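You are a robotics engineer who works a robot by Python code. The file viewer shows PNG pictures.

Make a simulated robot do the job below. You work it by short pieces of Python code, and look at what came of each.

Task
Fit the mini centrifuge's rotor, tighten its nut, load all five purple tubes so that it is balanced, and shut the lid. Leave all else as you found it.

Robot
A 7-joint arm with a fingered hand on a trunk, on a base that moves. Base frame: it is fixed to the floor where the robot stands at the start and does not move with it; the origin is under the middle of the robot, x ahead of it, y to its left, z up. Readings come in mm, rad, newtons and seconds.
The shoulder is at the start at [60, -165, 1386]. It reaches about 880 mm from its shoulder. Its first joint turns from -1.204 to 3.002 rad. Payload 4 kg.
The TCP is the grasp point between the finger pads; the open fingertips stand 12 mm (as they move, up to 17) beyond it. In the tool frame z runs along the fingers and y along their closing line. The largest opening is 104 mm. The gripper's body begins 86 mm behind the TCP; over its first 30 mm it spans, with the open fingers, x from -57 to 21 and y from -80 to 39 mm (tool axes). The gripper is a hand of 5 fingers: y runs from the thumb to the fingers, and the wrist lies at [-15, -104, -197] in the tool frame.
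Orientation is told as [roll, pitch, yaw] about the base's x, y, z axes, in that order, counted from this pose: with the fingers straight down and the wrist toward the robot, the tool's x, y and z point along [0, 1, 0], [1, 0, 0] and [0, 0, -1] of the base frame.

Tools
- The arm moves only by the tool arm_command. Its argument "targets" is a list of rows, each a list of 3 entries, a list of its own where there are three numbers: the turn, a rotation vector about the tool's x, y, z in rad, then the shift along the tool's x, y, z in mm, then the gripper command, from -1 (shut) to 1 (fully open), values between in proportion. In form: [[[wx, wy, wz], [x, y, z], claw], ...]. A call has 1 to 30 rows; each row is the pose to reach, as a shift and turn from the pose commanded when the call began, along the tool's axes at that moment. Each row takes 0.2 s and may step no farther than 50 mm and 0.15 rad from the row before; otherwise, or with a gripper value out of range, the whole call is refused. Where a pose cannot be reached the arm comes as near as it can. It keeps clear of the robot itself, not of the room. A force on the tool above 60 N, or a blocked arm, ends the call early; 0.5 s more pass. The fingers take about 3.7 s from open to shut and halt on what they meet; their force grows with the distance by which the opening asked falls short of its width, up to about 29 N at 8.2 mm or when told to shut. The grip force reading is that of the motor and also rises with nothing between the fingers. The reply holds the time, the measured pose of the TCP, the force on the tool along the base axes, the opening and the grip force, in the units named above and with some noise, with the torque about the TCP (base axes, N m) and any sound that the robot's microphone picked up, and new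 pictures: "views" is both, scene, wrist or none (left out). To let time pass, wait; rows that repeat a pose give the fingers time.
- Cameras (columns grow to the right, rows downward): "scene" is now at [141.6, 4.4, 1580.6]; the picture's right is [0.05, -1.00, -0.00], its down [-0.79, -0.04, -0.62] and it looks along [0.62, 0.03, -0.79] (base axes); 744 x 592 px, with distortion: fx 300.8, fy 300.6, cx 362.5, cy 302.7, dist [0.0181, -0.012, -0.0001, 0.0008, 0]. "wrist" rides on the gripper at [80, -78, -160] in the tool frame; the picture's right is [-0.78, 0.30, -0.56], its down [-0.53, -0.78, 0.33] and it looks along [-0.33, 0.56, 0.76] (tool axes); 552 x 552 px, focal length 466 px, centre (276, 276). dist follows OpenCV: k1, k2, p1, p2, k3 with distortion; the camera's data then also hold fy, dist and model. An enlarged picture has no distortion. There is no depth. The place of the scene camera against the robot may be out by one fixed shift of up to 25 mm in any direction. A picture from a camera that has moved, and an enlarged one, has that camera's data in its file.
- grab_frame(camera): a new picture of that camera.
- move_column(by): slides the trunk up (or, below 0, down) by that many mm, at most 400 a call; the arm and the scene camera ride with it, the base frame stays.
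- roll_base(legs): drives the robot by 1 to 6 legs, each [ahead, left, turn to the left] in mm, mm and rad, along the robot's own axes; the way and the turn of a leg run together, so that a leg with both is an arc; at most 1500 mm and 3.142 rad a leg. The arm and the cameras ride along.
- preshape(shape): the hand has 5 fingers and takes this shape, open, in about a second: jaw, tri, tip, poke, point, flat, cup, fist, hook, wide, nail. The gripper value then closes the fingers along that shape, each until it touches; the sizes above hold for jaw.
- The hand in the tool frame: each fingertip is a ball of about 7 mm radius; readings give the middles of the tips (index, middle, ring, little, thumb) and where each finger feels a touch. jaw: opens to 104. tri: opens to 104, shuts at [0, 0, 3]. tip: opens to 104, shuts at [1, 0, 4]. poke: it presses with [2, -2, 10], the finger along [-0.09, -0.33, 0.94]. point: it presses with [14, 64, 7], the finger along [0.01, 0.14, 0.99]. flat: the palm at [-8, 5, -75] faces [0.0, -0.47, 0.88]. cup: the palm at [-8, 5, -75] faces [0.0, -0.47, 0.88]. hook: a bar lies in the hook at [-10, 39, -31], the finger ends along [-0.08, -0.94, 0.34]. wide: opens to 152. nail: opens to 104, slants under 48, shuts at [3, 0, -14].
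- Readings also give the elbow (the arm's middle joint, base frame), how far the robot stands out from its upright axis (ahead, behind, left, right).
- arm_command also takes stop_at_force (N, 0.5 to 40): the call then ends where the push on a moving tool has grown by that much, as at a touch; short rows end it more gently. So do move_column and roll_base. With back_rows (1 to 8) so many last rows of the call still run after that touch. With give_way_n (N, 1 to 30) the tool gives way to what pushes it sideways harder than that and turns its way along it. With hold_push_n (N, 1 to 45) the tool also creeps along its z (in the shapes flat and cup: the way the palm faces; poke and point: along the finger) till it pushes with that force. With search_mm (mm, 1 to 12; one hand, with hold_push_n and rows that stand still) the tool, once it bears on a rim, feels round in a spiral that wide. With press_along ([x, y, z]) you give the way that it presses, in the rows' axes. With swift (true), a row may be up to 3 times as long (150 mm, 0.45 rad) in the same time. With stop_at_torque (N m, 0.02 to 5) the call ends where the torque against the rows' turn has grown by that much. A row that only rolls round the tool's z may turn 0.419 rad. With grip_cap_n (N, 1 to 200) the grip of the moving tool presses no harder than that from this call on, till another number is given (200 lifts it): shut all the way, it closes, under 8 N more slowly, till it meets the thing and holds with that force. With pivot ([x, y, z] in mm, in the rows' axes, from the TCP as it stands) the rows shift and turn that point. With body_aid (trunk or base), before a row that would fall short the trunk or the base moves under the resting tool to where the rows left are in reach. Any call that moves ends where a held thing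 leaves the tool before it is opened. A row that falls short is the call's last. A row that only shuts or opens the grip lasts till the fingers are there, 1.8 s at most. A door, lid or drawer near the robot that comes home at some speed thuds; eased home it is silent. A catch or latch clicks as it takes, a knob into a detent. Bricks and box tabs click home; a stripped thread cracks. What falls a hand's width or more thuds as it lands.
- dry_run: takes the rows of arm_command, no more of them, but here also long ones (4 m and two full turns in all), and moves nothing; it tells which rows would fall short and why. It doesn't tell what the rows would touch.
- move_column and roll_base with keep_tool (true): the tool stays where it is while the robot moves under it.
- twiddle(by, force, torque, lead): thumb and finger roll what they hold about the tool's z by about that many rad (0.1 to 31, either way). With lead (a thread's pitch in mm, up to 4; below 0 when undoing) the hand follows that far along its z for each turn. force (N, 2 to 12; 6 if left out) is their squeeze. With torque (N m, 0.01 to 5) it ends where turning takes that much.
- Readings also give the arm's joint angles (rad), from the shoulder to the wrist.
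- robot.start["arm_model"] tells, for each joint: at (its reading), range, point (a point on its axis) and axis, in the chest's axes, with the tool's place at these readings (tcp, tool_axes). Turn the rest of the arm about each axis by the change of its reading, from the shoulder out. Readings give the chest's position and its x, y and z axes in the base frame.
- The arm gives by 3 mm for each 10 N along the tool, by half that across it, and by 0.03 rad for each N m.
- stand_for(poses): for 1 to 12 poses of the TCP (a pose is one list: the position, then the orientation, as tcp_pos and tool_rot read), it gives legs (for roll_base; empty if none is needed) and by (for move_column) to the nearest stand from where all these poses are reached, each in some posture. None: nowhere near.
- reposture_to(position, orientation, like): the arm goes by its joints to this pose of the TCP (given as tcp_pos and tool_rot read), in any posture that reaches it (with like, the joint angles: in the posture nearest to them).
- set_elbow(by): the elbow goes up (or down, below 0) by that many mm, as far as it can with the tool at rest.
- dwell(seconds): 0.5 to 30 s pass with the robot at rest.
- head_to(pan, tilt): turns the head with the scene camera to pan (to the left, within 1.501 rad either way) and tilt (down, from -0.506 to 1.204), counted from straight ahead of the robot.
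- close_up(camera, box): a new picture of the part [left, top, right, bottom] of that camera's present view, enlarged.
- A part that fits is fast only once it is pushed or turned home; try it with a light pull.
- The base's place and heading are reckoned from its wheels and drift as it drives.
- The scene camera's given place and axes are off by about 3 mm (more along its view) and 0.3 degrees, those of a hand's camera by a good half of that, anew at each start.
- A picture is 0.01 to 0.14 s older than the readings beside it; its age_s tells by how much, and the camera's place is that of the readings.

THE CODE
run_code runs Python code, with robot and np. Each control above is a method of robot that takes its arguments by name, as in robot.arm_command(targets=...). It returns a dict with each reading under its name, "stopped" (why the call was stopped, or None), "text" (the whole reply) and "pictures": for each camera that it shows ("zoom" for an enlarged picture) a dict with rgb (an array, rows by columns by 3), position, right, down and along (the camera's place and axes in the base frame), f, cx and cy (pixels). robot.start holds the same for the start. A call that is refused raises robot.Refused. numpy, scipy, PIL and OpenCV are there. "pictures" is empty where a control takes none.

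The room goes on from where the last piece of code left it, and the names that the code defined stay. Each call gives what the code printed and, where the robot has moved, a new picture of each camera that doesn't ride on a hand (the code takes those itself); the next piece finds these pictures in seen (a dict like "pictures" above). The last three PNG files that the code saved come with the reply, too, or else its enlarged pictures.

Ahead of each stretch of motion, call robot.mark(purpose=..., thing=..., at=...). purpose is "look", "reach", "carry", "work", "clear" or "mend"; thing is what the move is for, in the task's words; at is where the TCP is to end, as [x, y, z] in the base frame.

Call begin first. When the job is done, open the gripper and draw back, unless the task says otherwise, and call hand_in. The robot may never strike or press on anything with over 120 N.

Request:
begin()

```text
The code runs in /workdir/runs/start0.
time: 0.0
tcp_pos: [238.1, 203.5, 1020.2]
tool_rot: [-0.001, 0.001, -0.002]
wrist_force: [0.0, 0.3, 0.3]
moment: [0.03, 0.04, 0.01]
gripper_width: 103.8
gripper_force: 0.0
shape: jaw
fingertips: [[6.2, 58.4, 2.6], [-10.7, 58.7, 3.5], [-27.9, 59.1, 0.2], [-42.4, 57.1, -19.1], [-0.3, -58.5, 2.5]]
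joint angles: [0.171, -0.162, -1.436, 1.972, -0.546, -2.0, 1.171]
elbow: [119.0, -91.7, 1058.3]
trunk travel left (down, up): [-881.0, 29.0]
robot x, y, heading: [-0.2, 0.5, -0.0]
stands out: [314.0, 240.0, 240.0, 240.0]
chest position: [0.7, -0.4, 1385.7]
chest axes: [[1.0, 0.0, -0.0007], [0.0, 1.0, 0.0001], [0.0007, -0.0001, 1.0]]
head pan, tilt: [0.051, 0.906]
at 0 s; pictures: scene
```

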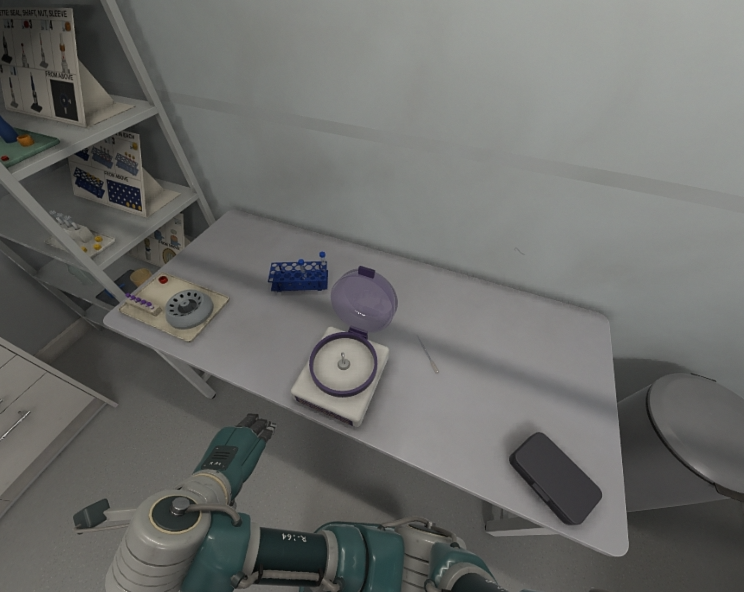

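```python
import json
print(robot.start.keys())
print(robot.start['arm_model'])
p=robot.start['pictures']['scene']
print({k:v for k,v in p.items() if k!='rgb'})
from PIL import Image
def save(p,name):
    Image.fromarray(p['rgb']).save(name)
r=robot.close_up(camera='scene',box=[115,255,239,354]); save(r['pictures']['zoom'],'a.png'); z0=r['pictures']['zoom']
print({k:v for k,v in z0.items() if k!='rgb'}, z0['rgb'].shape)
r=robot.close_up(camera='scene',box=[270,255,430,435]); save(r['pictures']['zoom'],'b.png'); z1=r['pictures']['zoom']
r=robot.close_up(camera='scene',box=[250,230,350,310]); save(r['pictures']['zoom'],'c.png'); z2=r['pictures']['zoom']
```

```text
dict_keys(['stopped', 'text', 'time', 'tcp_pos', 'tool_rot', 'wrist_force', 'moment', 'gripper_width', 'gripper_force', 'shape', 'fingertips', 'joint angles', 'elbow', 'trunk travel left (down, up)', 'robot x, y, heading', 'stands out', 'chest position', 'chest axes', 'head pan, tilt', 'pictures', 'arm_model'])
{'at': [0.17087, -0.16197, -1.43641, 1.97187, -0.54629, -2.00085, 1.17164], 'range': [[-1.15192, 2.96706], [-0.40143, 2.56563], [-2.56563, 2.56563], [0.03491, 2.51327], [-2.86234, 2.86234], [-2.00713, 2.00713], [-3.00197, 3.00197]], 'point': [[59.0, -94.8, 0.0], [59.0, -164.8, 0.0], [76.2, -148.4, -99.2], [118.4, -90.5, -327.1], [125.4, 5.9, -287.7], [132.1, 188.1, -169.0], [165.2, 188.1, -212.9]], 'axis': [[0.0, -1.0, 0.0001], [-0.9853, 0.0, -0.1708], [0.1686, 0.1611, -0.9724], [0.9801, -0.1323, 0.148], [0.0307, 0.8376, 0.5455], [0.7356, -0.3884, 0.5551], [0.6023, 0.0, -0.7982]], 'slides': [False, False, False, False, False, False, False], 'tcp': [236.7, 203.1, -366.2], 'tool_axes': [[-0.0001, 1.0, -0.0001], [1.0, 0.0001, 0.0007], [0.0007, -0.0001, -1.0]]}
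{'position': array([ 141.6,    4.4, 1580.6]), 'right': array([ 5.050e-02, -9.987e-01, -2.000e-04]), 'down': array([-0.7866, -0.0397, -0.6162]), 'along': array([ 0.6154,  0.0312, -0.7876]), 'f': 300.8, 'cx': 362.5, 'cy': 302.7, 'fy': 300.6, 'dist': array([ 0.0181, -0.012 , -0.0001,  0.0008,  0.    ]), 'model': 'radial', 'age_s': 0.046}
{'position': array([ 141.6,    4.4, 1580.6]), 'right': array([ 5.050e-02, -9.987e-01, -2.000e-04]), 'down': array([-0.7866, -0.0397, -0.6162]), 'along': array([ 0.6154,  0.0312, -0.7876]), 'f': 1796.1, 'cx': 1475.2, 'cy': 284.1, 'age_s': 0.046} (590, 744, 3)
at 0 s; pictures: a.png, b.png, c.png
```

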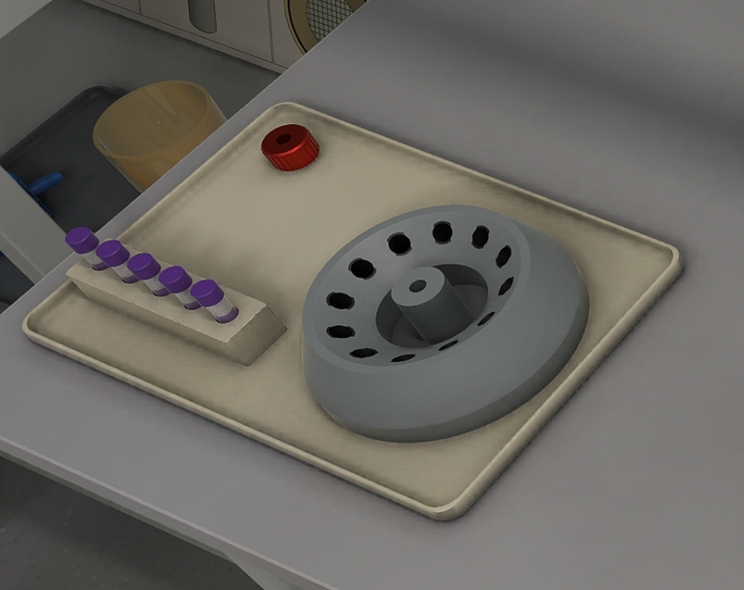

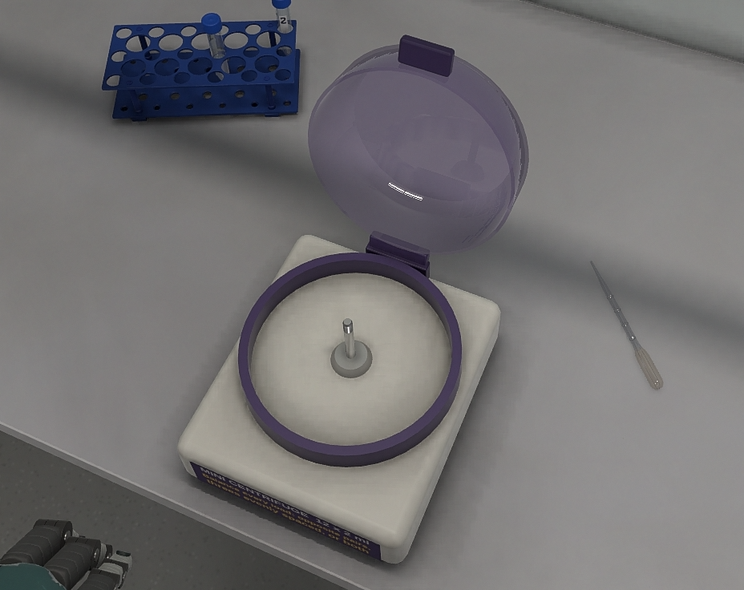

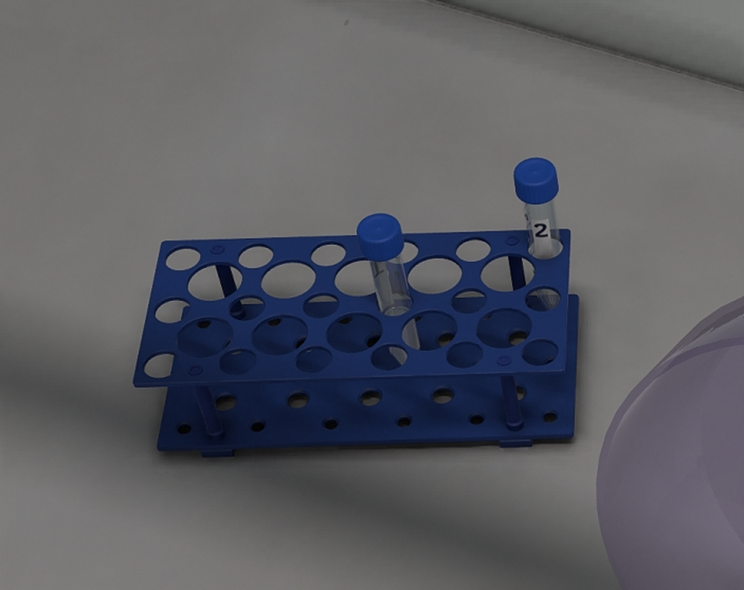

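```python
r=robot.close_up(camera='scene',box=[288,382,364,432]); z3=r['pictures']['zoom']; save(z3,'a.png')
r=robot.close_up(camera='scene',box=[118,283,168,323]); z4=r['pictures']['zoom']; save(z4,'b.png')
r=robot.grab_frame(camera='wrist'); w0=r['pictures']['wrist']; save(w0,'c.png')
print(r['text'])
print({k:v for k,v in w0.items() if k!='rgb'})
```

```text
taken
{'position': array([ 158.9,  282.5, 1179.7]), 'right': array([ 0.2954, -0.7762,  0.5569]), 'down': array([-0.7765, -0.5347, -0.3333]), 'along': array([ 0.5565, -0.3341, -0.7607]), 'f': 465.5, 'cx': 276.0, 'cy': 276.0, 'age_s': 0.042}
at 0 s; pictures: a.png, b.png, c.png
```

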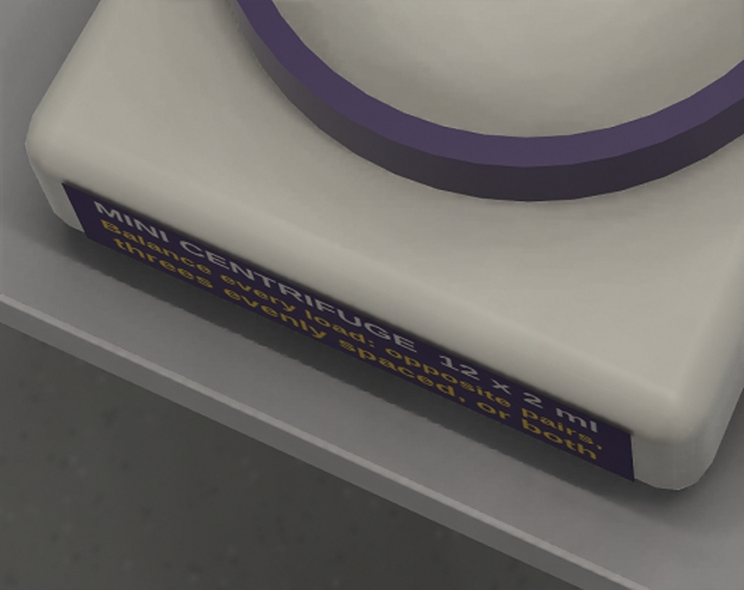

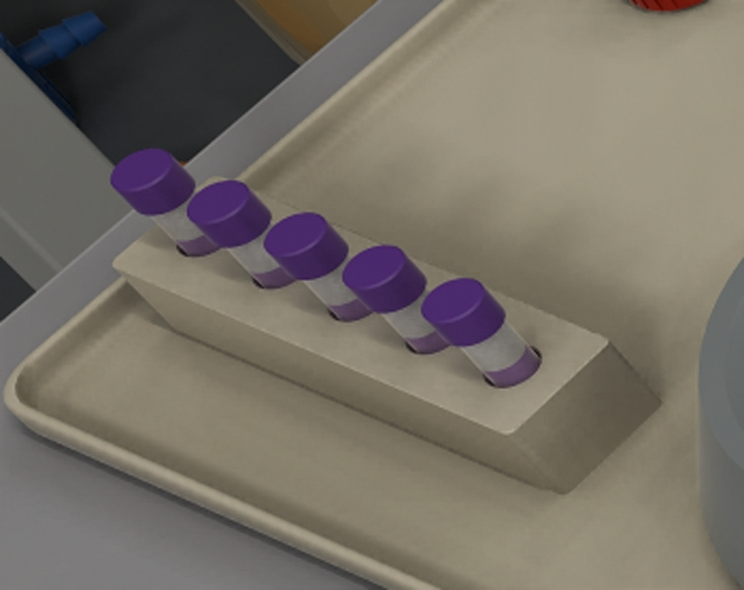

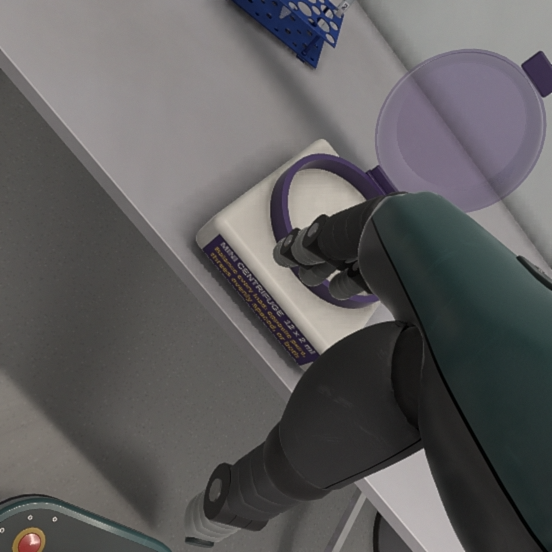

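```python
import cv2
from scipy.spatial.transform import Rotation as Rot
def ray(p,u,v):
    if 'dist' in p:
        K=np.array([[p['f'],0,p['cx']],[0,p['fy'],p['cy']],[0,0,1.]])
        x,y=cv2.undistortPoints(np.array([[[u,v]]],float),K,np.array(p['dist']))[0,0]
    else:
        x=(u-p['cx'])/p['f']; y=(v-p['cy'])/p['f']
    d=np.array(p['right'])*x+np.array(p['down'])*y+np.array(p['along'])
    return np.array(p['position'],float),d/np.linalg.norm(d)
def proj(p,X):
    X=np.atleast_2d(np.array(X,float))-np.array(p['position'])
    c=np.stack([X@p['right'],X@p['down'],X@p['along']],1)
    if 'dist' in p:
        K=np.array([[p['f'],0,p['cx']],[0,p['fy'],p['cy']],[0,0,1.]])
        return cv2.projectPoints(c,np.zeros(3),np.zeros(3),K,np.array(p['dist']))[0][:,0]
    return np.stack([p['cx']+p['f']*c[:,0]/c[:,2],p['cy']+p['f']*c[:,1]/c[:,2]],1)
def atz(p,u,v,z):
    o,d=ray(p,u,v); return o+d*(z-o[2])/d[2]
def tri(*obs):
    A=np.zeros((3,3));b=np.zeros(3);rs=[]
    for p,u,v in obs:
        o,d=ray(p,u,v); M=np.eye(3)-np.outer(d,d); A+=M;b+=M@o; rs.append((o,M))
    X=np.linalg.solve(A,b)
    return X,[round(float(np.linalg.norm(M@(X-o))),1) for o,M in rs]
np.set_printoptions(precision=3,suppress=True)
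r=robot.close_up(camera='wrist',box=[185,125,425,375]); w1=r['pictures']['zoom']; save(w1,'a.png')
r=robot.close_up(camera='wrist',box=[352,30,552,230]); w2=r['pictures']['zoom']; save(w2,'b.png')
r=robot.close_up(camera='scene',box=[200,395,300,475]); z5=r['pictures']['zoom']; save(z5,'c.png')
```

```text
at 0 s; pictures: a.png, b.png, c.png
```

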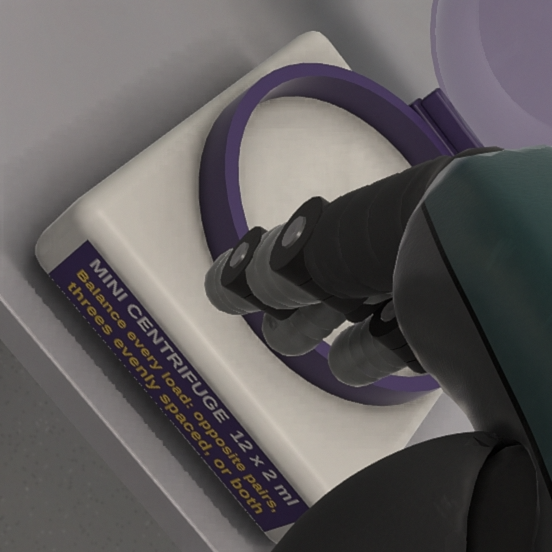

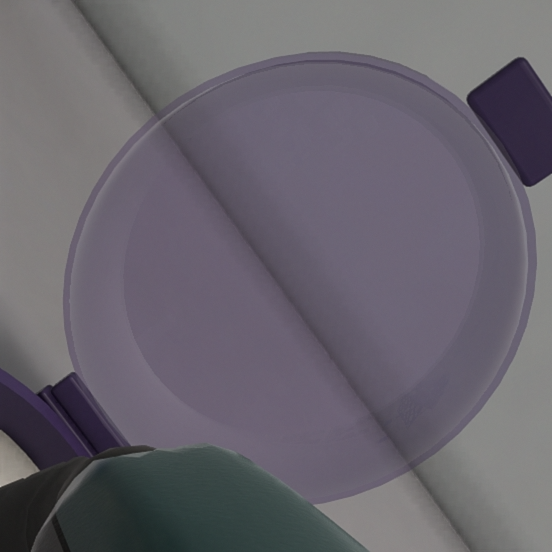

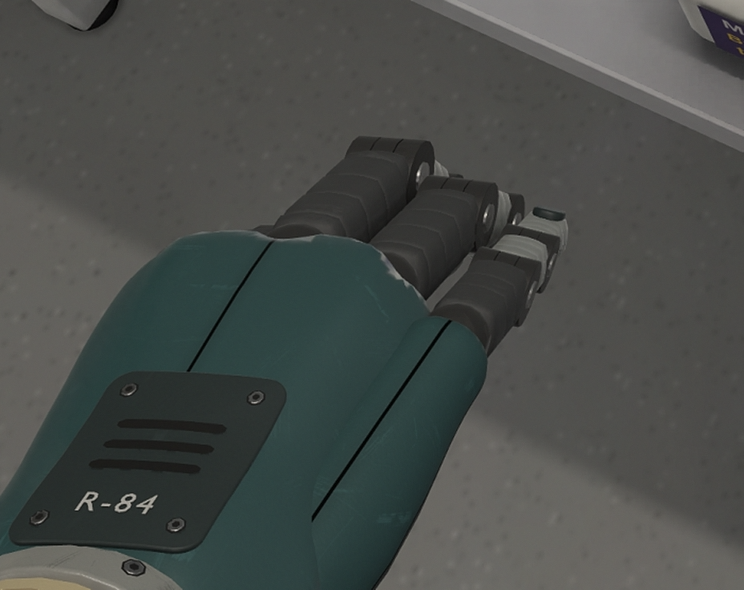

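```python
for a,b in [((62,181),(88,241)),((85,235),(49,273)),((632,433),(309,513)),((635,481),(270,533))]:
    print(tri((z3,*a),(w1,*b)))
print(tri((z1,402,36),(w2,521,57)))
print(tri((z1,398,63),(w2,467,98)))
print(tri((z1,372,232),(w2,74,373)))
S0=robot.start['pictures']['scene']
for zt in (800,850):
    print(zt,[atz(S0,u,v,zt).round() for u,v in [(101,320),(232,207),(610,315),(629,557)]])
    print(atz(z0,417,286,zt+40),atz(z0,285,139,zt+15),atz(z0,80,236,zt+50),atz(z0,205,290,zt+50),atz(z1,347,322,zt+90))
```

```text
(array([424.074, 195.485, 820.337]), [0.8, 0.8])
(array([423.72 , 195.992, 782.429]), [1.1, 1.1])
(array([371.557,  41.659, 811.853]), [2.6, 2.6])
(array([367.791,  41.213, 782.684]), [2.2, 2.2])
(array([ 674.452,   39.988, 1047.051]), [0.5, 0.5])
(array([ 664.524,   43.113, 1028.424]), [1.1, 1.1])
(array([620.661,  65.124, 859.28 ]), [1.0, 1.0])
800 [array([641., 852., 800.]), array([1253.,  632.,  800.]), array([ 741., -750.,  800.]), array([ 139., -523.,  800.])]
[691.144 586.591 840.   ] [811.506 726.947 815.   ] [707.584 770.163 850.   ] [675.66  686.755 850.   ] [514.017  75.083 890.   ]
850 [array([609., 797., 850.]), array([1182.,  591.,  850.]), array([ 703., -701.,  850.]), array([ 139., -490.,  850.])]
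[654.042 547.285 890.   ] [767.756 679.759 865.   ] [668.85  717.757 900.   ] [639.111 640.057 900.   ] [487.054  69.965 940.   ]
at 0 s; pictures: none, as the robot has not moved
```

```python
print([atz(S0,u,v,0).round() for u,v in [(117,405),(213,396),(0,520),(85,322),(487,530)]])
def draw(p,pts_list,name,scale=1,rad=2):
    im=p['rgb'].copy()
    if scale!=1: im=cv2.resize(im,None,fx=scale,fy=scale,interpolation=cv2.INTER_CUBIC)
    cols=[(255,0,0),(0,255,0),(0,128,255),(255,255,0),(255,0,255),(0,255,255),(255,128,0),(255,255,255)]
    for i,P in enumerate(pts_list):
        for u,v in proj(p,P):
            if abs(u)<5000 and abs(v)<5000:
                cv2.circle(im,(int(round((u+.5)*scale-.5)),int(round((v+.5)*scale-.5))),rad,cols[i%8],-1)
    Image.fromarray(im).save(name)
def circ(c,r,n=60,ax=(0,0,1)):
    ax=np.array(ax,float);ax/=np.linalg.norm(ax)
    a=np.cross(ax,[0,1,0.]) if abs(ax[1])<.9 else np.cross(ax,[1,0,0.]); a/=np.linalg.norm(a); b=np.cross(ax,a)
    t=np.linspace(0,2*np.pi,n,endpoint=False)
    return np.array(c)+r*(np.outer(np.cos(t),a)+np.outer(np.sin(t),b))
draw(S0,[circ([257,704,0],300),circ([0,0,0],240)],'a.png',scale=1.5)
r=robot.close_up(camera='scene',box=[158,283,220,333]); z6=r['pictures']['zoom']; save(z6,'b.png')
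r=robot.close_up(camera='scene',box=[323,345,363,377]); z7=r['pictures']['zoom']; save(z7,'c.png')
```

```text
[array([ 630., 1320.,    0.]), array([703., 834.,   0.]), array([ 111., 1567.,    0.]), array([1133., 1813.,    0.]), array([ 199., -512.,    0.])]
at 0 s; pictures: a.png, b.png, c.png
```

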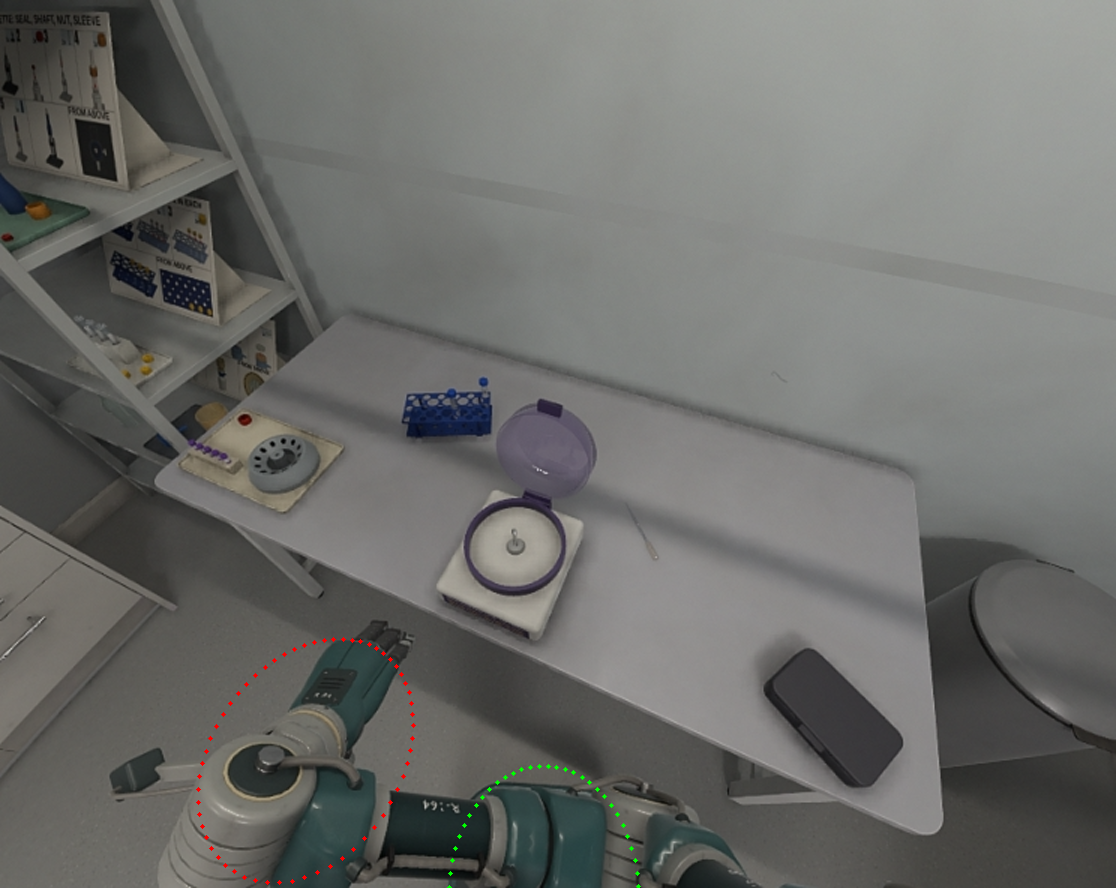

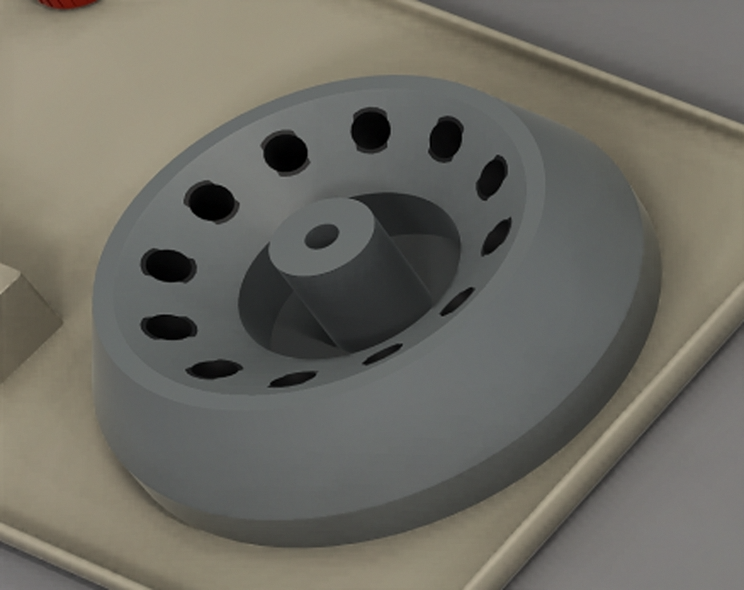

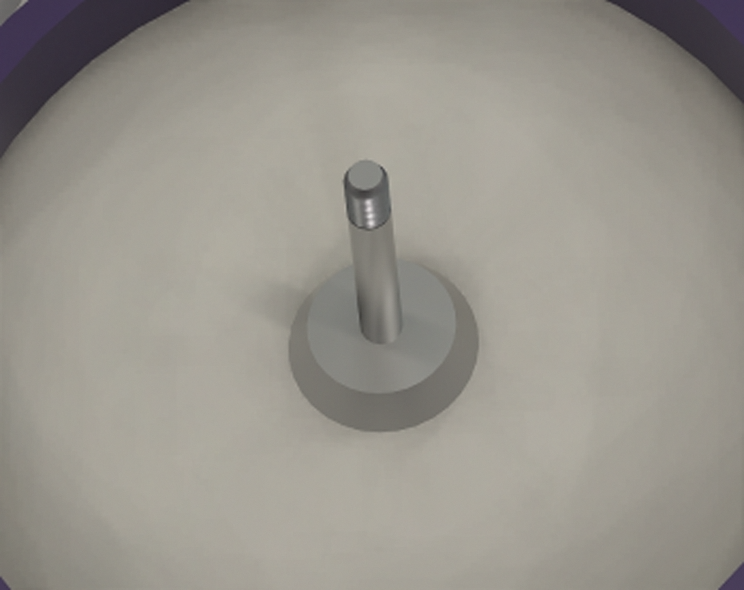

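```python
from scipy.optimize import least_squares
C={'bot':[(300,547),(400,535),(500,492),(600,412),(650,330),(661,270),(200,532)],
'skirt':[(290,520),(400,503),(500,460),(590,385),(640,300),(645,250),(200,508)],
'rim':[(390,75),(300,90),(200,143),(120,232),(93,310),(130,380),(230,410),(350,392),(450,335),(520,260),(546,185),(510,110)],
'rimin':[(380,89),(115,305),(235,394),(529,190)],
'cone':[(238,300),(310,359),(390,192),(461,243)],
'hub':[(269,247),(335,198),(374,222),(305,276)],
'holes':[(168,265),(212,201),(285,152),(371,129),(446,138),(491,177),(496,236),(457,301),(382,353),(293,378),(214,369),(169,326)]}
ks=list(C)
def res(x):
    out=[]
    for i,k in enumerate(ks):
        z=783 if i==0 else x[3+2*i]
        for u,v in C[k]:
            P=atz(z6,u,v,z); out.append(np.hypot(*(P[:2]-x[:2]))-x[2+2*i])
    out.append(x[3]-783)
    return out
s=least_squares(res,[720,610]+[50,810]*7)
print(s.x[:2],{k:(round(s.x[2+2*i],1),round(s.x[3+2*i]-783,1)) for i,k in enumerate(ks)},np.std(s.fun))
print([round(np.degrees(np.arctan2(*(atz(z6,u,v,s.x[-1])[:2]-s.x[:2])[::-1])),1) for u,v in C['holes']])
AM=robot.start['arm_model']
q0=np.array(AM['at']);PT=np.array(AM['point']);AX=np.array(AM['axis']);AX/=np.linalg.norm(AX,axis=1)[:,None];RNG=np.array(AM['range'])
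def fk(q,full=False):
    R=np.eye(3);t=np.zeros(3);pts=[]
    for i in range(7):
        pts.append(R@PT[i]+t)
        Ri=cv2.Rodrigues(AX[i]*(q[i]-q0[i]))[0]
        t=R@(PT[i]-Ri@PT[i])+t; R=R@Ri
    p=R@np.array(AM['tcp'])+t; Rt=R@np.array(AM['tool_axes']).T
    return (p,Rt,np.array(pts)) if full else (p,Rt)
R0=np.array([[0,1,0],[1,0,0],[0,0,-1.]]).T
def rpy2R(rpy): return Rot.from_euler('xyz',rpy).as_matrix()@R0
def R2rpy(R): return Rot.from_matrix(R@R0.T).as_euler('xyz')
print(fk(q0,True)); print(fk(np.zeros(7),True))
```

```text
[701.523 597.097] {'bot': (np.float64(71.6), np.float64(0.0)), 'skirt': (np.float64(69.8), np.float64(8.9)), 'rim': (np.float64(56.8), np.float64(42.7)), 'rimin': (np.float64(52.2), np.float64(42.6)), 'cone': (np.float64(28.6), np.float64(26.3)), 'hub': (np.float64(13.3), np.float64(42.9)), 'holes': (np.float64(42.8), np.float64(36.8))} 0.49249530747068254
[np.float64(99.6), np.float64(69.5), np.float64(39.7), np.float64(9.3), np.float64(-20.6), np.float64(-50.5), np.float64(-80.6), np.float64(-110.7), np.float64(-140.7), np.float64(-170.6), np.float64(159.6), np.float64(129.4)]
(array([ 236.7,  203.1, -366.2]), array([[-0.   ,  1.   ,  0.001],
       [ 1.   ,  0.   , -0.   ],
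       [-0.   ,  0.001, -1.   ]]), array([[  59. ,  -94.8,    0. ],
       [  59. , -164.8,    0. ],
       [  76.2, -148.4,  -99.2],
       [ 118.4,  -90.5, -327.1],
       [ 125.4,    5.9, -287.7],
       [ 132.1,  188.1, -169. ],
       [ 165.2,  188.1, -212.9]]))
(array([  24.417, -149.862, -880.514]), array([[ 0.   ,  0.799, -0.601],
       [ 1.   , -0.   ,  0.   ],
       [-0.   , -0.601, -0.799]]), array([[  59.   ,  -94.8  ,    0.   ],
       [  58.999, -164.8  ,    0.   ],
       [  59.081, -164.851, -102.007],
       [  79.256, -164.858, -340.05 ],
       [  59.361, -164.809, -442.512],
       [  59.527, -164.881, -660.07 ],
       [  59.558, -164.865, -715.05 ]]))
at 0 s; pictures: none, as the robot has not moved
```

```python
def Rz(a): return Rot.from_euler('z',a).as_matrix()
def Ry(a): return Rot.from_euler('y',a).as_matrix()
def Rx(a): return Rot.from_euler('x',a).as_matrix()
def fkJ(q):
    R=np.eye(3);t=np.zeros(3);pts=[];axs=[]
    for i in range(7):
        pts.append(R@PT[i]+t);axs.append(R@AX[i])
        Ri=cv2.Rodrigues(AX[i]*(q[i]-q0[i]))[0]
        t=R@(PT[i]-Ri@PT[i])+t; R=R@Ri
    p=R@np.array(AM['tcp'])+t; Rt=R@np.array(AM['tool_axes']).T
    pts=np.array(pts);axs=np.array(axs)
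    return p,Rt,np.vstack([np.cross(axs,p-pts).T/300,axs.T]),pts
def ik(p,R,qi,n=80):
    q=np.array(qi,float); mid=RNG.mean(1); half=(RNG[:,1]-RNG[:,0])/2
    for k in range(n):
        pp,RR,J,pts=fkJ(q)
        e=np.r_[(p-pp)/300,cv2.Rodrigues(R@RR.T)[0][:,0]]
        Jp=J.T@np.linalg.inv(J@J.T+1e-3*np.eye(6))
        g=-0.15*((q-mid)/half)**5 if k<n-10 else np.zeros(7)
        dq=Jp@e+(np.eye(7)-Jp@J)@g
        dq*=min(1,.3/np.abs(dq).max()+1e-9) if np.abs(dq).max()>0 else 0
        q=np.clip(q+dq,RNG[:,0],RNG[:,1])
    return q,np.linalg.norm(e)*300,np.minimum(q-RNG[:,0],RNG[:,1]-q).min()
d2r=np.pi/180
def HR(yaw,roll=0,pitch=0): return rpy2R([roll*d2r,pitch*d2r,yaw*d2r])
print(HR(0,-35)[:,2])
poses={'rotor':([701,597,822],HR(0)),'nut':([829,746,792],HR(20)),'t5':([723,791,830],HR(0)),'t1tilt':([690,705,830],HR(0,-35)),
'c0':([520,78,900],HR(-20)),'cA':([520,78,900],HR(-70)),'cB':([520,78,900],HR(40)),'cC':([520,78,900],HR(-70,-35)),'cD':([520,78,900],HR(-20,-35)),'cE':([520,78,900],HR(40,-35)),'cF':([520,78,900],HR(70,-35))}
for (bx,by,h,zc) in [(257,704,0,1250),(257,704,-.35,1250),(230,640,-.1,1250),(230,640,-.1,1330),(200,660,-.1,1280)]:
    print(bx,by,h,zc)
    for k,(p,R) in poses.items():
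        pc=Rz(-h)@(np.array(p)-[bx,by,zc]); q,e,m=ik(pc,Rz(-h)@R,[.5,.6,-.6,1.4,-.5,-.5,.3])
        print('  ',k,q.round(2),round(e,1),round(m,2))
print(robot.stand_for(poses=[list(map(float,p))+list(map(float,R2rpy(R))) for p,R in poses.values()])['text'])
```

```text
[ 0.    -0.574 -0.819]
257 704 0 1250
   rotor [ 0.09  0.53 -0.57  2.09  0.08 -1.35  0.74] 0.0 0.42
   nut [ 0.58  0.25 -0.9   1.46  0.28 -1.09  0.53] 0.0 0.65
   t5 [ 0.33  0.08 -0.88  1.79 -0.2  -1.53  0.87] 0.0 0.48
   t1tilt [ 0.07 -0.14 -0.73  1.75 -0.9  -1.64  0.33] 0.0 0.26
   c0 [-0.45  0.62  1.09  1.66  0.99 -1.31 -0.43] 0.0 0.69
   cA [-0.39  0.57  0.92  1.86  0.33 -1.44  0.61] 0.0 0.57
   cB [-0.1   1.81 -1.06  1.14  0.18  1.03  0.95] 0.0 0.75
   cC [-0.    0.46  0.68  1.73 -0.43 -1.67  0.21] 0.0 0.34
   cD [-0.42  0.44  0.9   1.96  0.28 -1.16 -0.42] 0.0 0.56
   cE [-0.38  2.   -1.2   1.6  -1.76 -0.92  2.75] 0.0 0.25
   cF [-0.63  0.85  1.02  1.25 -1.33  1.51  0.81] 0.0 0.5
257 704 -0.35 1250
   rotor [ 0.35  0.31 -0.9   1.91  0.1  -1.33  0.63] 0.0 0.61
   nut [ 0.78 -0.06 -1.25  1.18  0.41 -0.96  0.52] 0.0 0.34
   t5 [ 0.54 -0.1  -1.25  1.58 -0.04 -1.46  0.96] 0.0 0.3
   t1tilt [ 0.19 -0.23 -1.06  1.56 -0.79 -1.62  0.38] 0.0 0.17
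   c0 [ 0.08  1.6  -0.58  1.62  1.51 -0.43  0.09] 0.0 0.89
   cA [-0.07  0.95  0.14  1.79  0.44 -1.37  0.97] 0.0 0.63
   cB [ 0.56  1.29 -0.7   1.1   2.07 -1.26 -1.51] 0.0 0.75
   cC [ 0.37  0.2   0.36  1.6  -0.7  -1.57  0.09] 0.0 0.44
   cD [-0.04  1.4  -0.39  1.89  0.32 -0.97  0.65] 0.0 0.62
   cE [-0.01  1.67 -0.68  1.59 -0.11  0.35  0.64] 0.0 0.89
   cF [ 0.8   1.49 -1.31  1.24 -0.44  0.99  0.52] 0.0 1.01
230 640 -0.1 1250
   rotor [ 0.27  0.29 -0.76  1.91 -0.01 -1.4   0.72] 0.0 0.6
   nut [ 0.78  0.01 -1.14  1.14  0.34 -0.99  0.63] 0.0 0.41
   t5 [ 0.61 -0.07 -1.17  1.49 -0.04 -1.49  1.1 ] 0.0 0.33
   t1tilt [ 0.3  -0.25 -0.96  1.44 -0.76 -1.71  0.51] 0.0 0.15
   c0 [-0.44  0.66  0.81  1.86  0.91 -1.25 -0.15] 0.0 0.65
   cA [-0.36  0.68  0.59  2.    0.29 -1.53  0.9 ] 0.0 0.48
   cB [ 1.15  1.72 -1.72  1.43  2.51 -0.89 -1.6 ] 0.0 0.35
   cC [ 0.31  0.06  0.68  1.81 -0.87 -1.54 -0.02] 0.0 0.46
   cD [-0.47  0.66  0.52  2.09  0.15 -1.24  0.03] 0.0 0.43
   cE [-0.25  2.   -1.    1.83 -1.72 -0.59  2.56] 0.0 0.45
   cF [ 0.18  1.83 -1.19  1.53  0.29  0.79  0.02] 0.0 0.73
230 640 -0.1 1330
   rotor [ 0.2   0.27 -0.77  1.71 -0.09 -1.17  0.75] 0.0 0.67
   nut [ 0.73 -0.08 -1.16  0.85  0.29 -0.75  0.62] 0.0 0.32
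   t5 [ 0.53 -0.09 -1.2   1.29 -0.12 -1.28  1.14] 0.0 0.31
   t1tilt [ 0.34 -0.21 -1.06  1.21 -0.66 -1.6   0.74] 0.0 0.19
   c0 [-0.48  0.64  0.66  1.72  0.9  -1.01 -0.19] 0.0 0.68
   cA [-0.31  0.51  0.53  1.86  0.13 -1.34  0.83] 0.0 0.66
   cB [ 0.38  1.56 -1.19  1.28  2.77 -0.79 -1.87] 0.0 0.09
   cC [ 0.14  0.16  0.54  1.65 -0.73 -1.51  0.28] 0.0 0.5
   cD [-0.62  0.95  0.2   1.92  0.03 -1.04  0.58] 0.0 0.53
   cE [-0.66  0.7   0.65  1.67 -1.63  0.78  1.42] 0.0 0.49
   cF [-0.6   0.92  0.55  1.36 -1.18  1.12  0.78] 0.0 0.55
200 660 -0.1 1280
   rotor [ 0.31  0.31 -0.74  1.77  0.03 -1.27  0.7 ] 0.0 0.71
   nut [ 0.81 -0.03 -1.13  0.92  0.4  -0.84  0.54] 0.0 0.37
   t5 [ 0.62 -0.05 -1.16  1.37 -0.01 -1.36  1.08] 0.0 0.35
   t1tilt [ 0.39 -0.19 -0.98  1.33 -0.64 -1.65  0.6 ] 0.0 0.21
   c0 [-0.41  0.77  0.66  1.7   0.93 -1.1  -0.12] 0.0 0.74
   cA [-0.25  0.68  0.49  1.84  0.24 -1.44  0.89] 0.0 0.57
   cB [ 0.5   1.57 -1.12  1.22  2.6  -0.91 -1.69] 0.0 0.26
   cC [ 0.31  0.17  0.59  1.62 -0.8  -1.53  0.14] 0.0 0.48
   cD [-0.51  0.95  0.3   1.92  0.17 -1.12  0.37] 0.0 0.59
   cE [-0.45  1.9  -0.76  1.67 -1.78 -0.54  2.64] 0.0 0.36
   cF [-0.08  1.7  -0.87  1.35  0.21  0.82  0.1 ] 0.0 0.86
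legs: [[375.0, 600.0, 0.0]]
by: -100.0
at 0 s; pictures: scene
```

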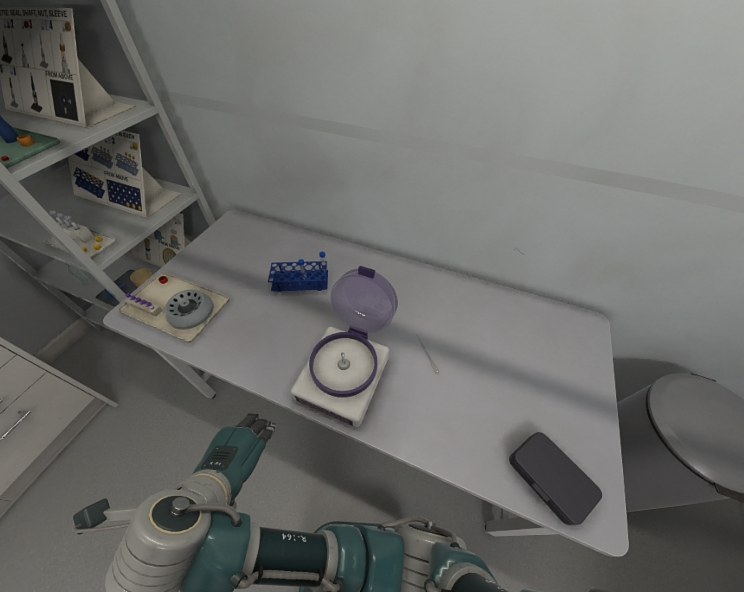

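```python
robot.mark(purpose='reach',thing='rotor',at=[701,597,822])
r=robot.roll_base(legs=[[137,711,-0.3]]); print(r['text']); S1=r['pictures']['scene']
r=robot.move_column(by=-90); print(r['text']); last=r
```

```text
time: 4.1
tcp_pos: [515.5, 799.1, 1019.3]
tool_rot: [-0.001, 0.001, -0.274]
wrist_force: [-0.4, 1.0, -0.2]
moment: [-0.03, 0.04, -0.03]
gripper_width: 103.8
gripper_force: 0.0
shape: jaw
fingertips: [[6.2, 58.4, 2.6], [-10.7, 58.7, 3.5], [-27.9, 59.1, 0.2], [-42.4, 57.1, -19.1], [-0.3, -58.5, 2.5]]
joint angles: [0.171, -0.162, -1.436, 1.972, -0.546, -2.002, 1.171]
elbow: [320.1, 545.1, 1058.9]
trunk travel left (down, up): [-881.0, 29.0]
robot x, y, heading: [228.3, 666.8, -0.279]
stands out: [315.0, 240.0, 240.0, 240.0]
chest position: [231.6, 668.1, 1385.9]
chest axes: [[0.9627, -0.2706, -0.0012], [0.2705, 0.9627, -0.0017], [0.0016, 0.0013, 1.0]]
head pan, tilt: [0.051, 0.906]
time: 5.7
tcp_pos: [514.2, 796.4, 929.8]
tool_rot: [0.002, 0.003, -0.276]
wrist_force: [-0.3, -0.5, 0.0]
moment: [-0.01, 0.03, 0.0]
gripper_width: 103.8
gripper_force: 0.1
shape: jaw
fingertips: [[6.2, 58.4, 2.6], [-10.7, 58.7, 3.5], [-27.9, 59.1, 0.2], [-42.4, 57.1, -19.1], [-0.3, -58.5, 2.5]]
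joint angles: [0.171, -0.162, -1.436, 1.97, -0.546, -1.998, 1.173]
elbow: [320.3, 545.1, 969.2]
trunk travel left (down, up): [-791.0, 119.0]
robot x, y, heading: [228.2, 666.3, -0.279]
stands out: [314.0, 240.0, 240.0, 240.0]
chest position: [231.3, 666.1, 1297.0]
chest axes: [[0.9627, -0.2705, -0.0007], [0.2705, 0.9627, 0.0001], [0.0007, -0.0003, 1.0]]
head pan, tilt: [0.051, 0.906]
at 6 s; pictures: scene
```

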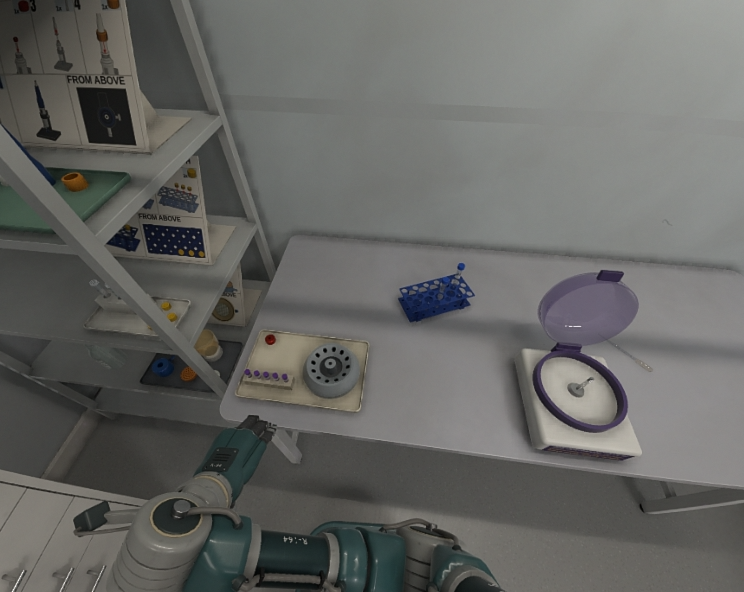

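```python
S2=seen['scene']
def zoom(cam,box,name=None):
    p=robot.close_up(camera=cam,box=[int(round(b)) for b in box])['pictures']['zoom']
    if name: save(p,name)
    return p
def frame(cam,name=None):
    p=robot.grab_frame(camera=cam)['pictures'][cam]
    if name: save(p,name)
    return p
y0=zoom('scene',[228,315,378,434],'a.png')
y1=zoom('scene',[505,340,660,463],'b.png')
w3=frame('wrist','c.png')
print({k:v for k,v in y0.items() if k!='rgb'})
```

```text
{'position': array([ 367.5,  631.9, 1491.2]), 'right': array([-0.222, -0.975, -0.   ]), 'down': array([-0.768,  0.174, -0.616]), 'along': array([ 0.601, -0.136, -0.788]), 'f': 1495.1, 'cx': 666.9, 'cy': -61.3, 'age_s': 0.042}
at 6 s; pictures: a.png, b.png, c.png
```

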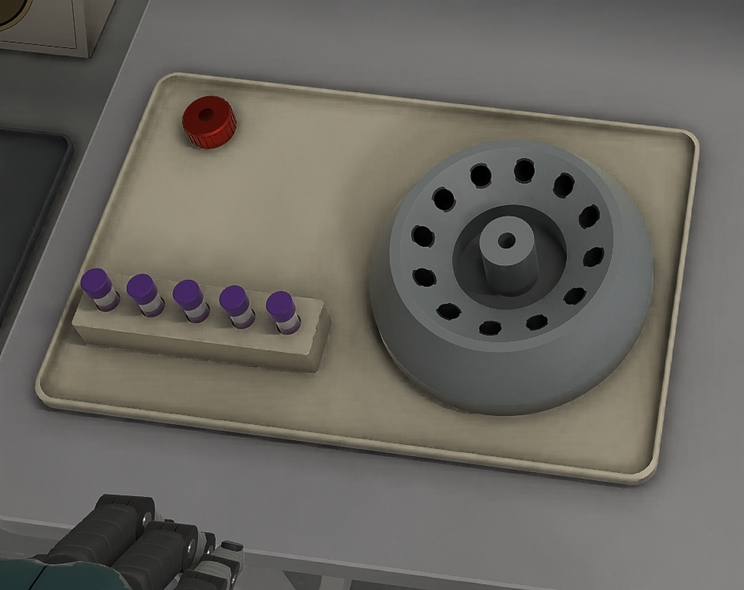

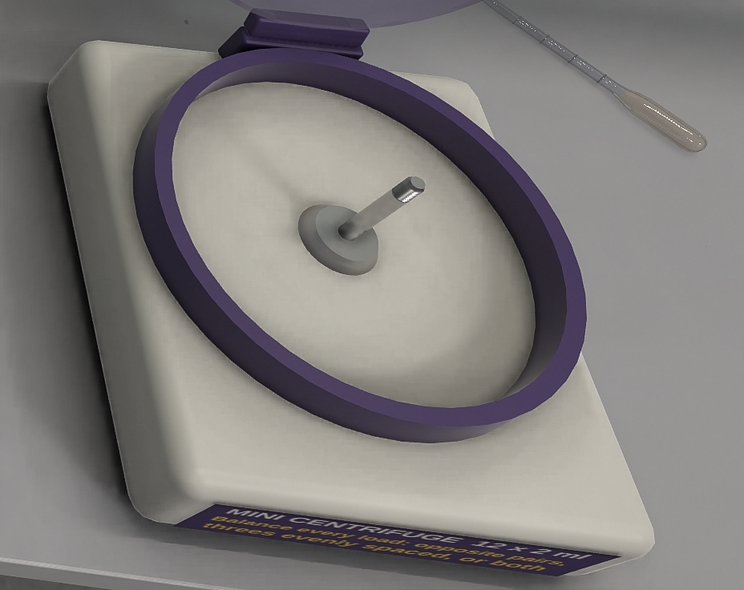

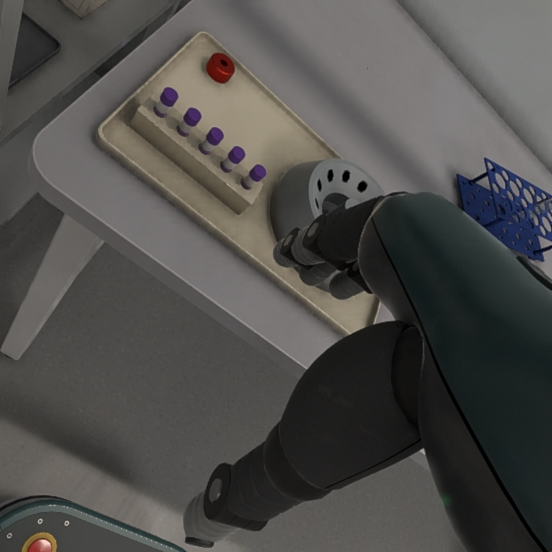

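```python
w4=zoom('wrist',[120,45,290,215],'a.png')
y2=zoom('scene',[232,328,310,390],'b.png')
w5=zoom('wrist',[285,140,395,250],'c.png')
```

```text
at 6 s; pictures: a.png, b.png, c.png
```

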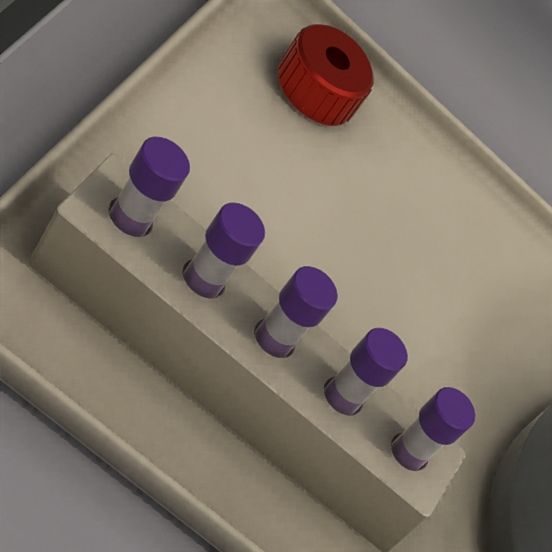

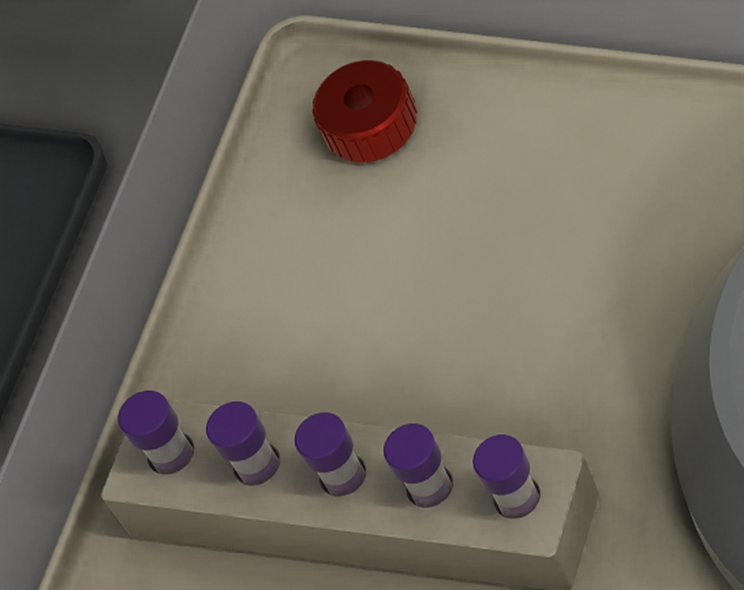

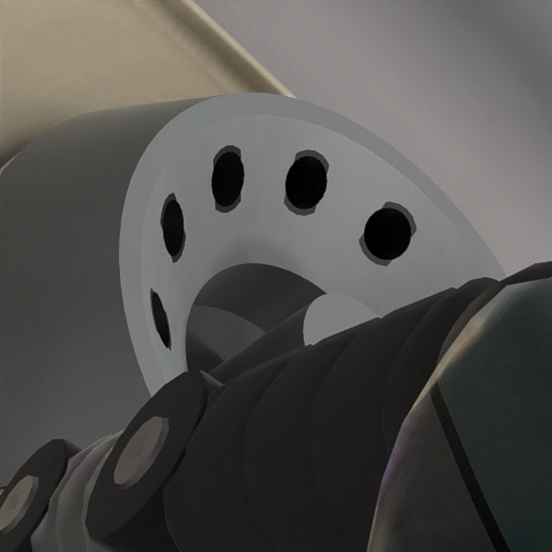

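```python
print('nut',tri((w4,337.5,58),(y2,358,96.5)),tri((z0,284,139),(y2,358,96.5)))
cw=[(166,158.5),(241.5,223.5),(314.5,286.5),(385.5,348),(454.5,406.5)]
cy_=[(145,412.5),(232,423),(321.5,434),(410.5,445),(500,456)]
cz=[(149,172),(225,204),(302,236),(379,269),(458,302)]
for a,b,c in zip(cw,cy_,cz): print(tri((w4,*a),(y2,*b)),tri((z4,*c),(y2,*b)))
for a,b in [((387,233),(524,170)),((306,182),(480,175)),((227,179),(443,199)),((173,228),(422,236)),((161,319),(424,277))]:
    print('hole',tri((w5,*a),(y0,*b)))
print('hub',tri((z6,321,236),(y0,506.5,240)))
print('shaft top',tri((z7,365,175),(y1,417,184)),'base',tri((z7,381,325),(y1,347,231)))
print('block',tri((w4,57,210),(y2,102,497)),tri((w4,427,517),(y2,553,555)),tri((w4,30,260),(y2,127,537)))
for k,p in (('w3',w3),('S2',S2)): print(k,p['position'])
def state(r):
    return np.array(r['tcp_pos']),rpy2R(r['tool_rot'])
def tips(r):
    p,R=state(r); return p+np.array(r['fingertips'])@R.T
y3=zoom('scene',[225,400,295,456])
draw(y3,[tips(last)],'a.png',rad=4)
draw(w3,[tips(last)],'b.png',rad=3)
```

```text
nut (array([847.625, 786.165, 780.879]), [2.1, 2.1]) (array([870.041, 791.937, 746.521]), [1.1, 1.1])
(array([742.32 , 835.567, 813.752]), [2.2, 2.2]) (array([760.999, 844.194, 778.735]), [1.3, 1.3])
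(array([735.   , 814.12 , 813.134]), [2.4, 2.4]) (array([752.592, 821.464, 778.778]), [1.2, 1.2])
(array([727.822, 792.322, 812.07 ]), [2.7, 2.7]) (array([743.636, 798.016, 779.564]), [1.2, 1.2])
(array([720.299, 770.467, 811.413]), [2.8, 2.8]) (array([734.767, 774.925, 780.151]), [1.1, 1.1])
(array([712.727, 748.555, 811.033]), [3.1, 3.1]) (array([726.126, 751.889, 780.496]), [1.0, 1.0])
hole (array([765.255, 620.533, 799.313]), [3.2, 3.2])
hole (array([766.748, 643.446, 800.043]), [3.0, 3.0])
hole (array([756.866, 664.147, 800.287]), [3.0, 3.0])
hole (array([738.125, 677.27 , 800.683]), [3.0, 3.0])
hole (array([715.863, 679.098, 800.56 ]), [3.2, 3.2])
hub (array([735.43 , 634.345, 779.   ]), [0.8, 0.8])
shaft top (array([528.285,  77.611, 863.565]), [0.4, 0.4]) base (array([528.513,  77.379, 805.961]), [0.4, 0.4])
block (array([733.166, 852.977, 790.824]), [2.2, 2.2]) (array([694.134, 740.811, 787.651]), [3.0, 3.0]) (array([730.989, 852.869, 771.408]), [2.8, 2.8])
w3 [ 460.9  896.6 1090.4]
S2 [ 367.5  631.9 1491.2]
at 6 s; pictures: a.png, b.png
```

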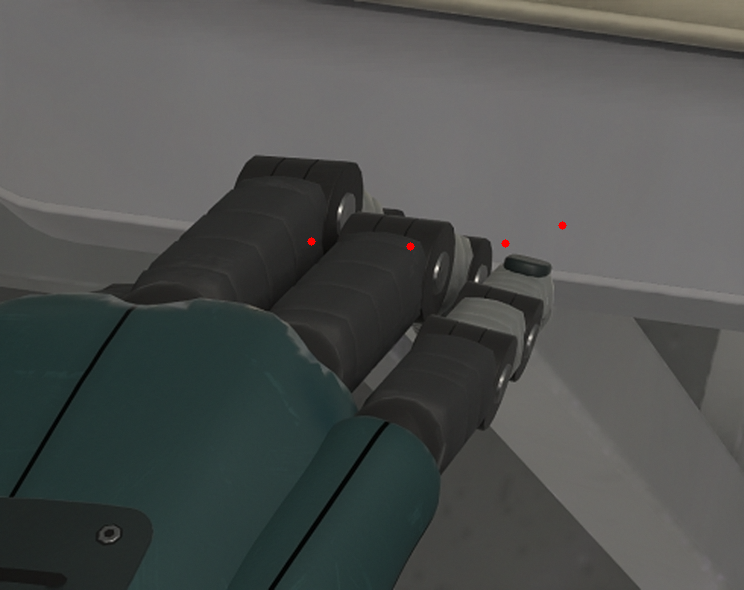

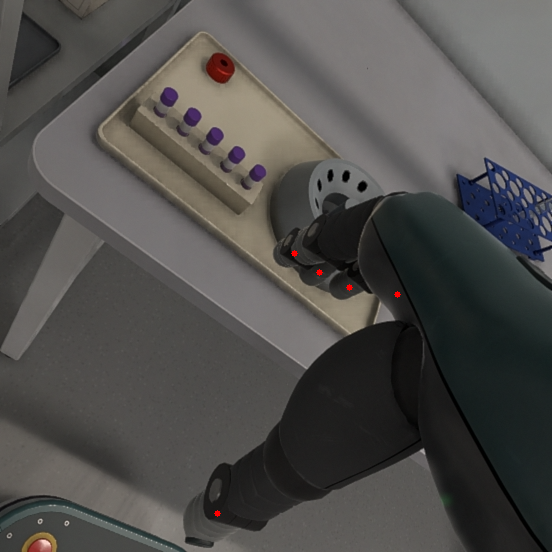

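```python
for i in range(5):
    r=robot.grab_frame(camera='wrist'); p=r['pictures']['wrist']; print(p['position'],np.array2string(p['right'],precision=4),np.array2string(p['along'],precision=4),list(r.keys()))
for w,rr in ((w0,robot.start),(w3,last)):
    p,R=state(rr); print(R.T@(w['position']-p),np.array2string(R.T@np.array([w['right'],w['down'],w['along']]).T,precision=4))
print(robot.dry_run(targets=[[[0,0,0],[-100,200,30],0]])['text'])
```

```text
[ 460.9  896.6 1090.4] [ 0.0762 -0.8281  0.5554] [ 0.4451 -0.4702 -0.7622] ['stopped', 'text', 'taken', 'pictures']
[ 460.9  896.6 1090.4] [ 0.0762 -0.8281  0.5554] [ 0.4451 -0.4702 -0.7622] ['stopped', 'text', 'taken', 'pictures']
[ 460.9  896.6 1090.4] [ 0.0762 -0.8281  0.5554] [ 0.4451 -0.4702 -0.7622] ['stopped', 'text', 'taken', 'pictures']
[ 460.9  896.6 1090.4] [ 0.0762 -0.8281  0.5554] [ 0.4451 -0.4702 -0.7622] ['stopped', 'text', 'taken', 'pictures']
[ 460.9  896.6 1090.4] [ 0.0762 -0.8281  0.5554] [ 0.4451 -0.4702 -0.7622] ['stopped', 'text', 'taken', 'pictures']
[  78.682  -79.517 -159.499] [[-0.7762 -0.5359 -0.3322]
 [ 0.2964 -0.7751  0.5579]
 [-0.5564  0.3346  0.7605]]
[  82.204  -79.07  -160.199] [[-0.7749 -0.5375 -0.3326]
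 [ 0.2973 -0.7743  0.5587]
 [-0.5578  0.3341  0.7599]]
every row is in reach
fingertips at the last pose, as now bent (base frame): [[736.0, 637.0, 896.0], [733.0, 621.0, 895.0], [728.0, 604.0, 899.0], [722.0, 591.0, 918.0], [622.0, 663.0, 897.0]]
at 6 s; pictures: scene
```

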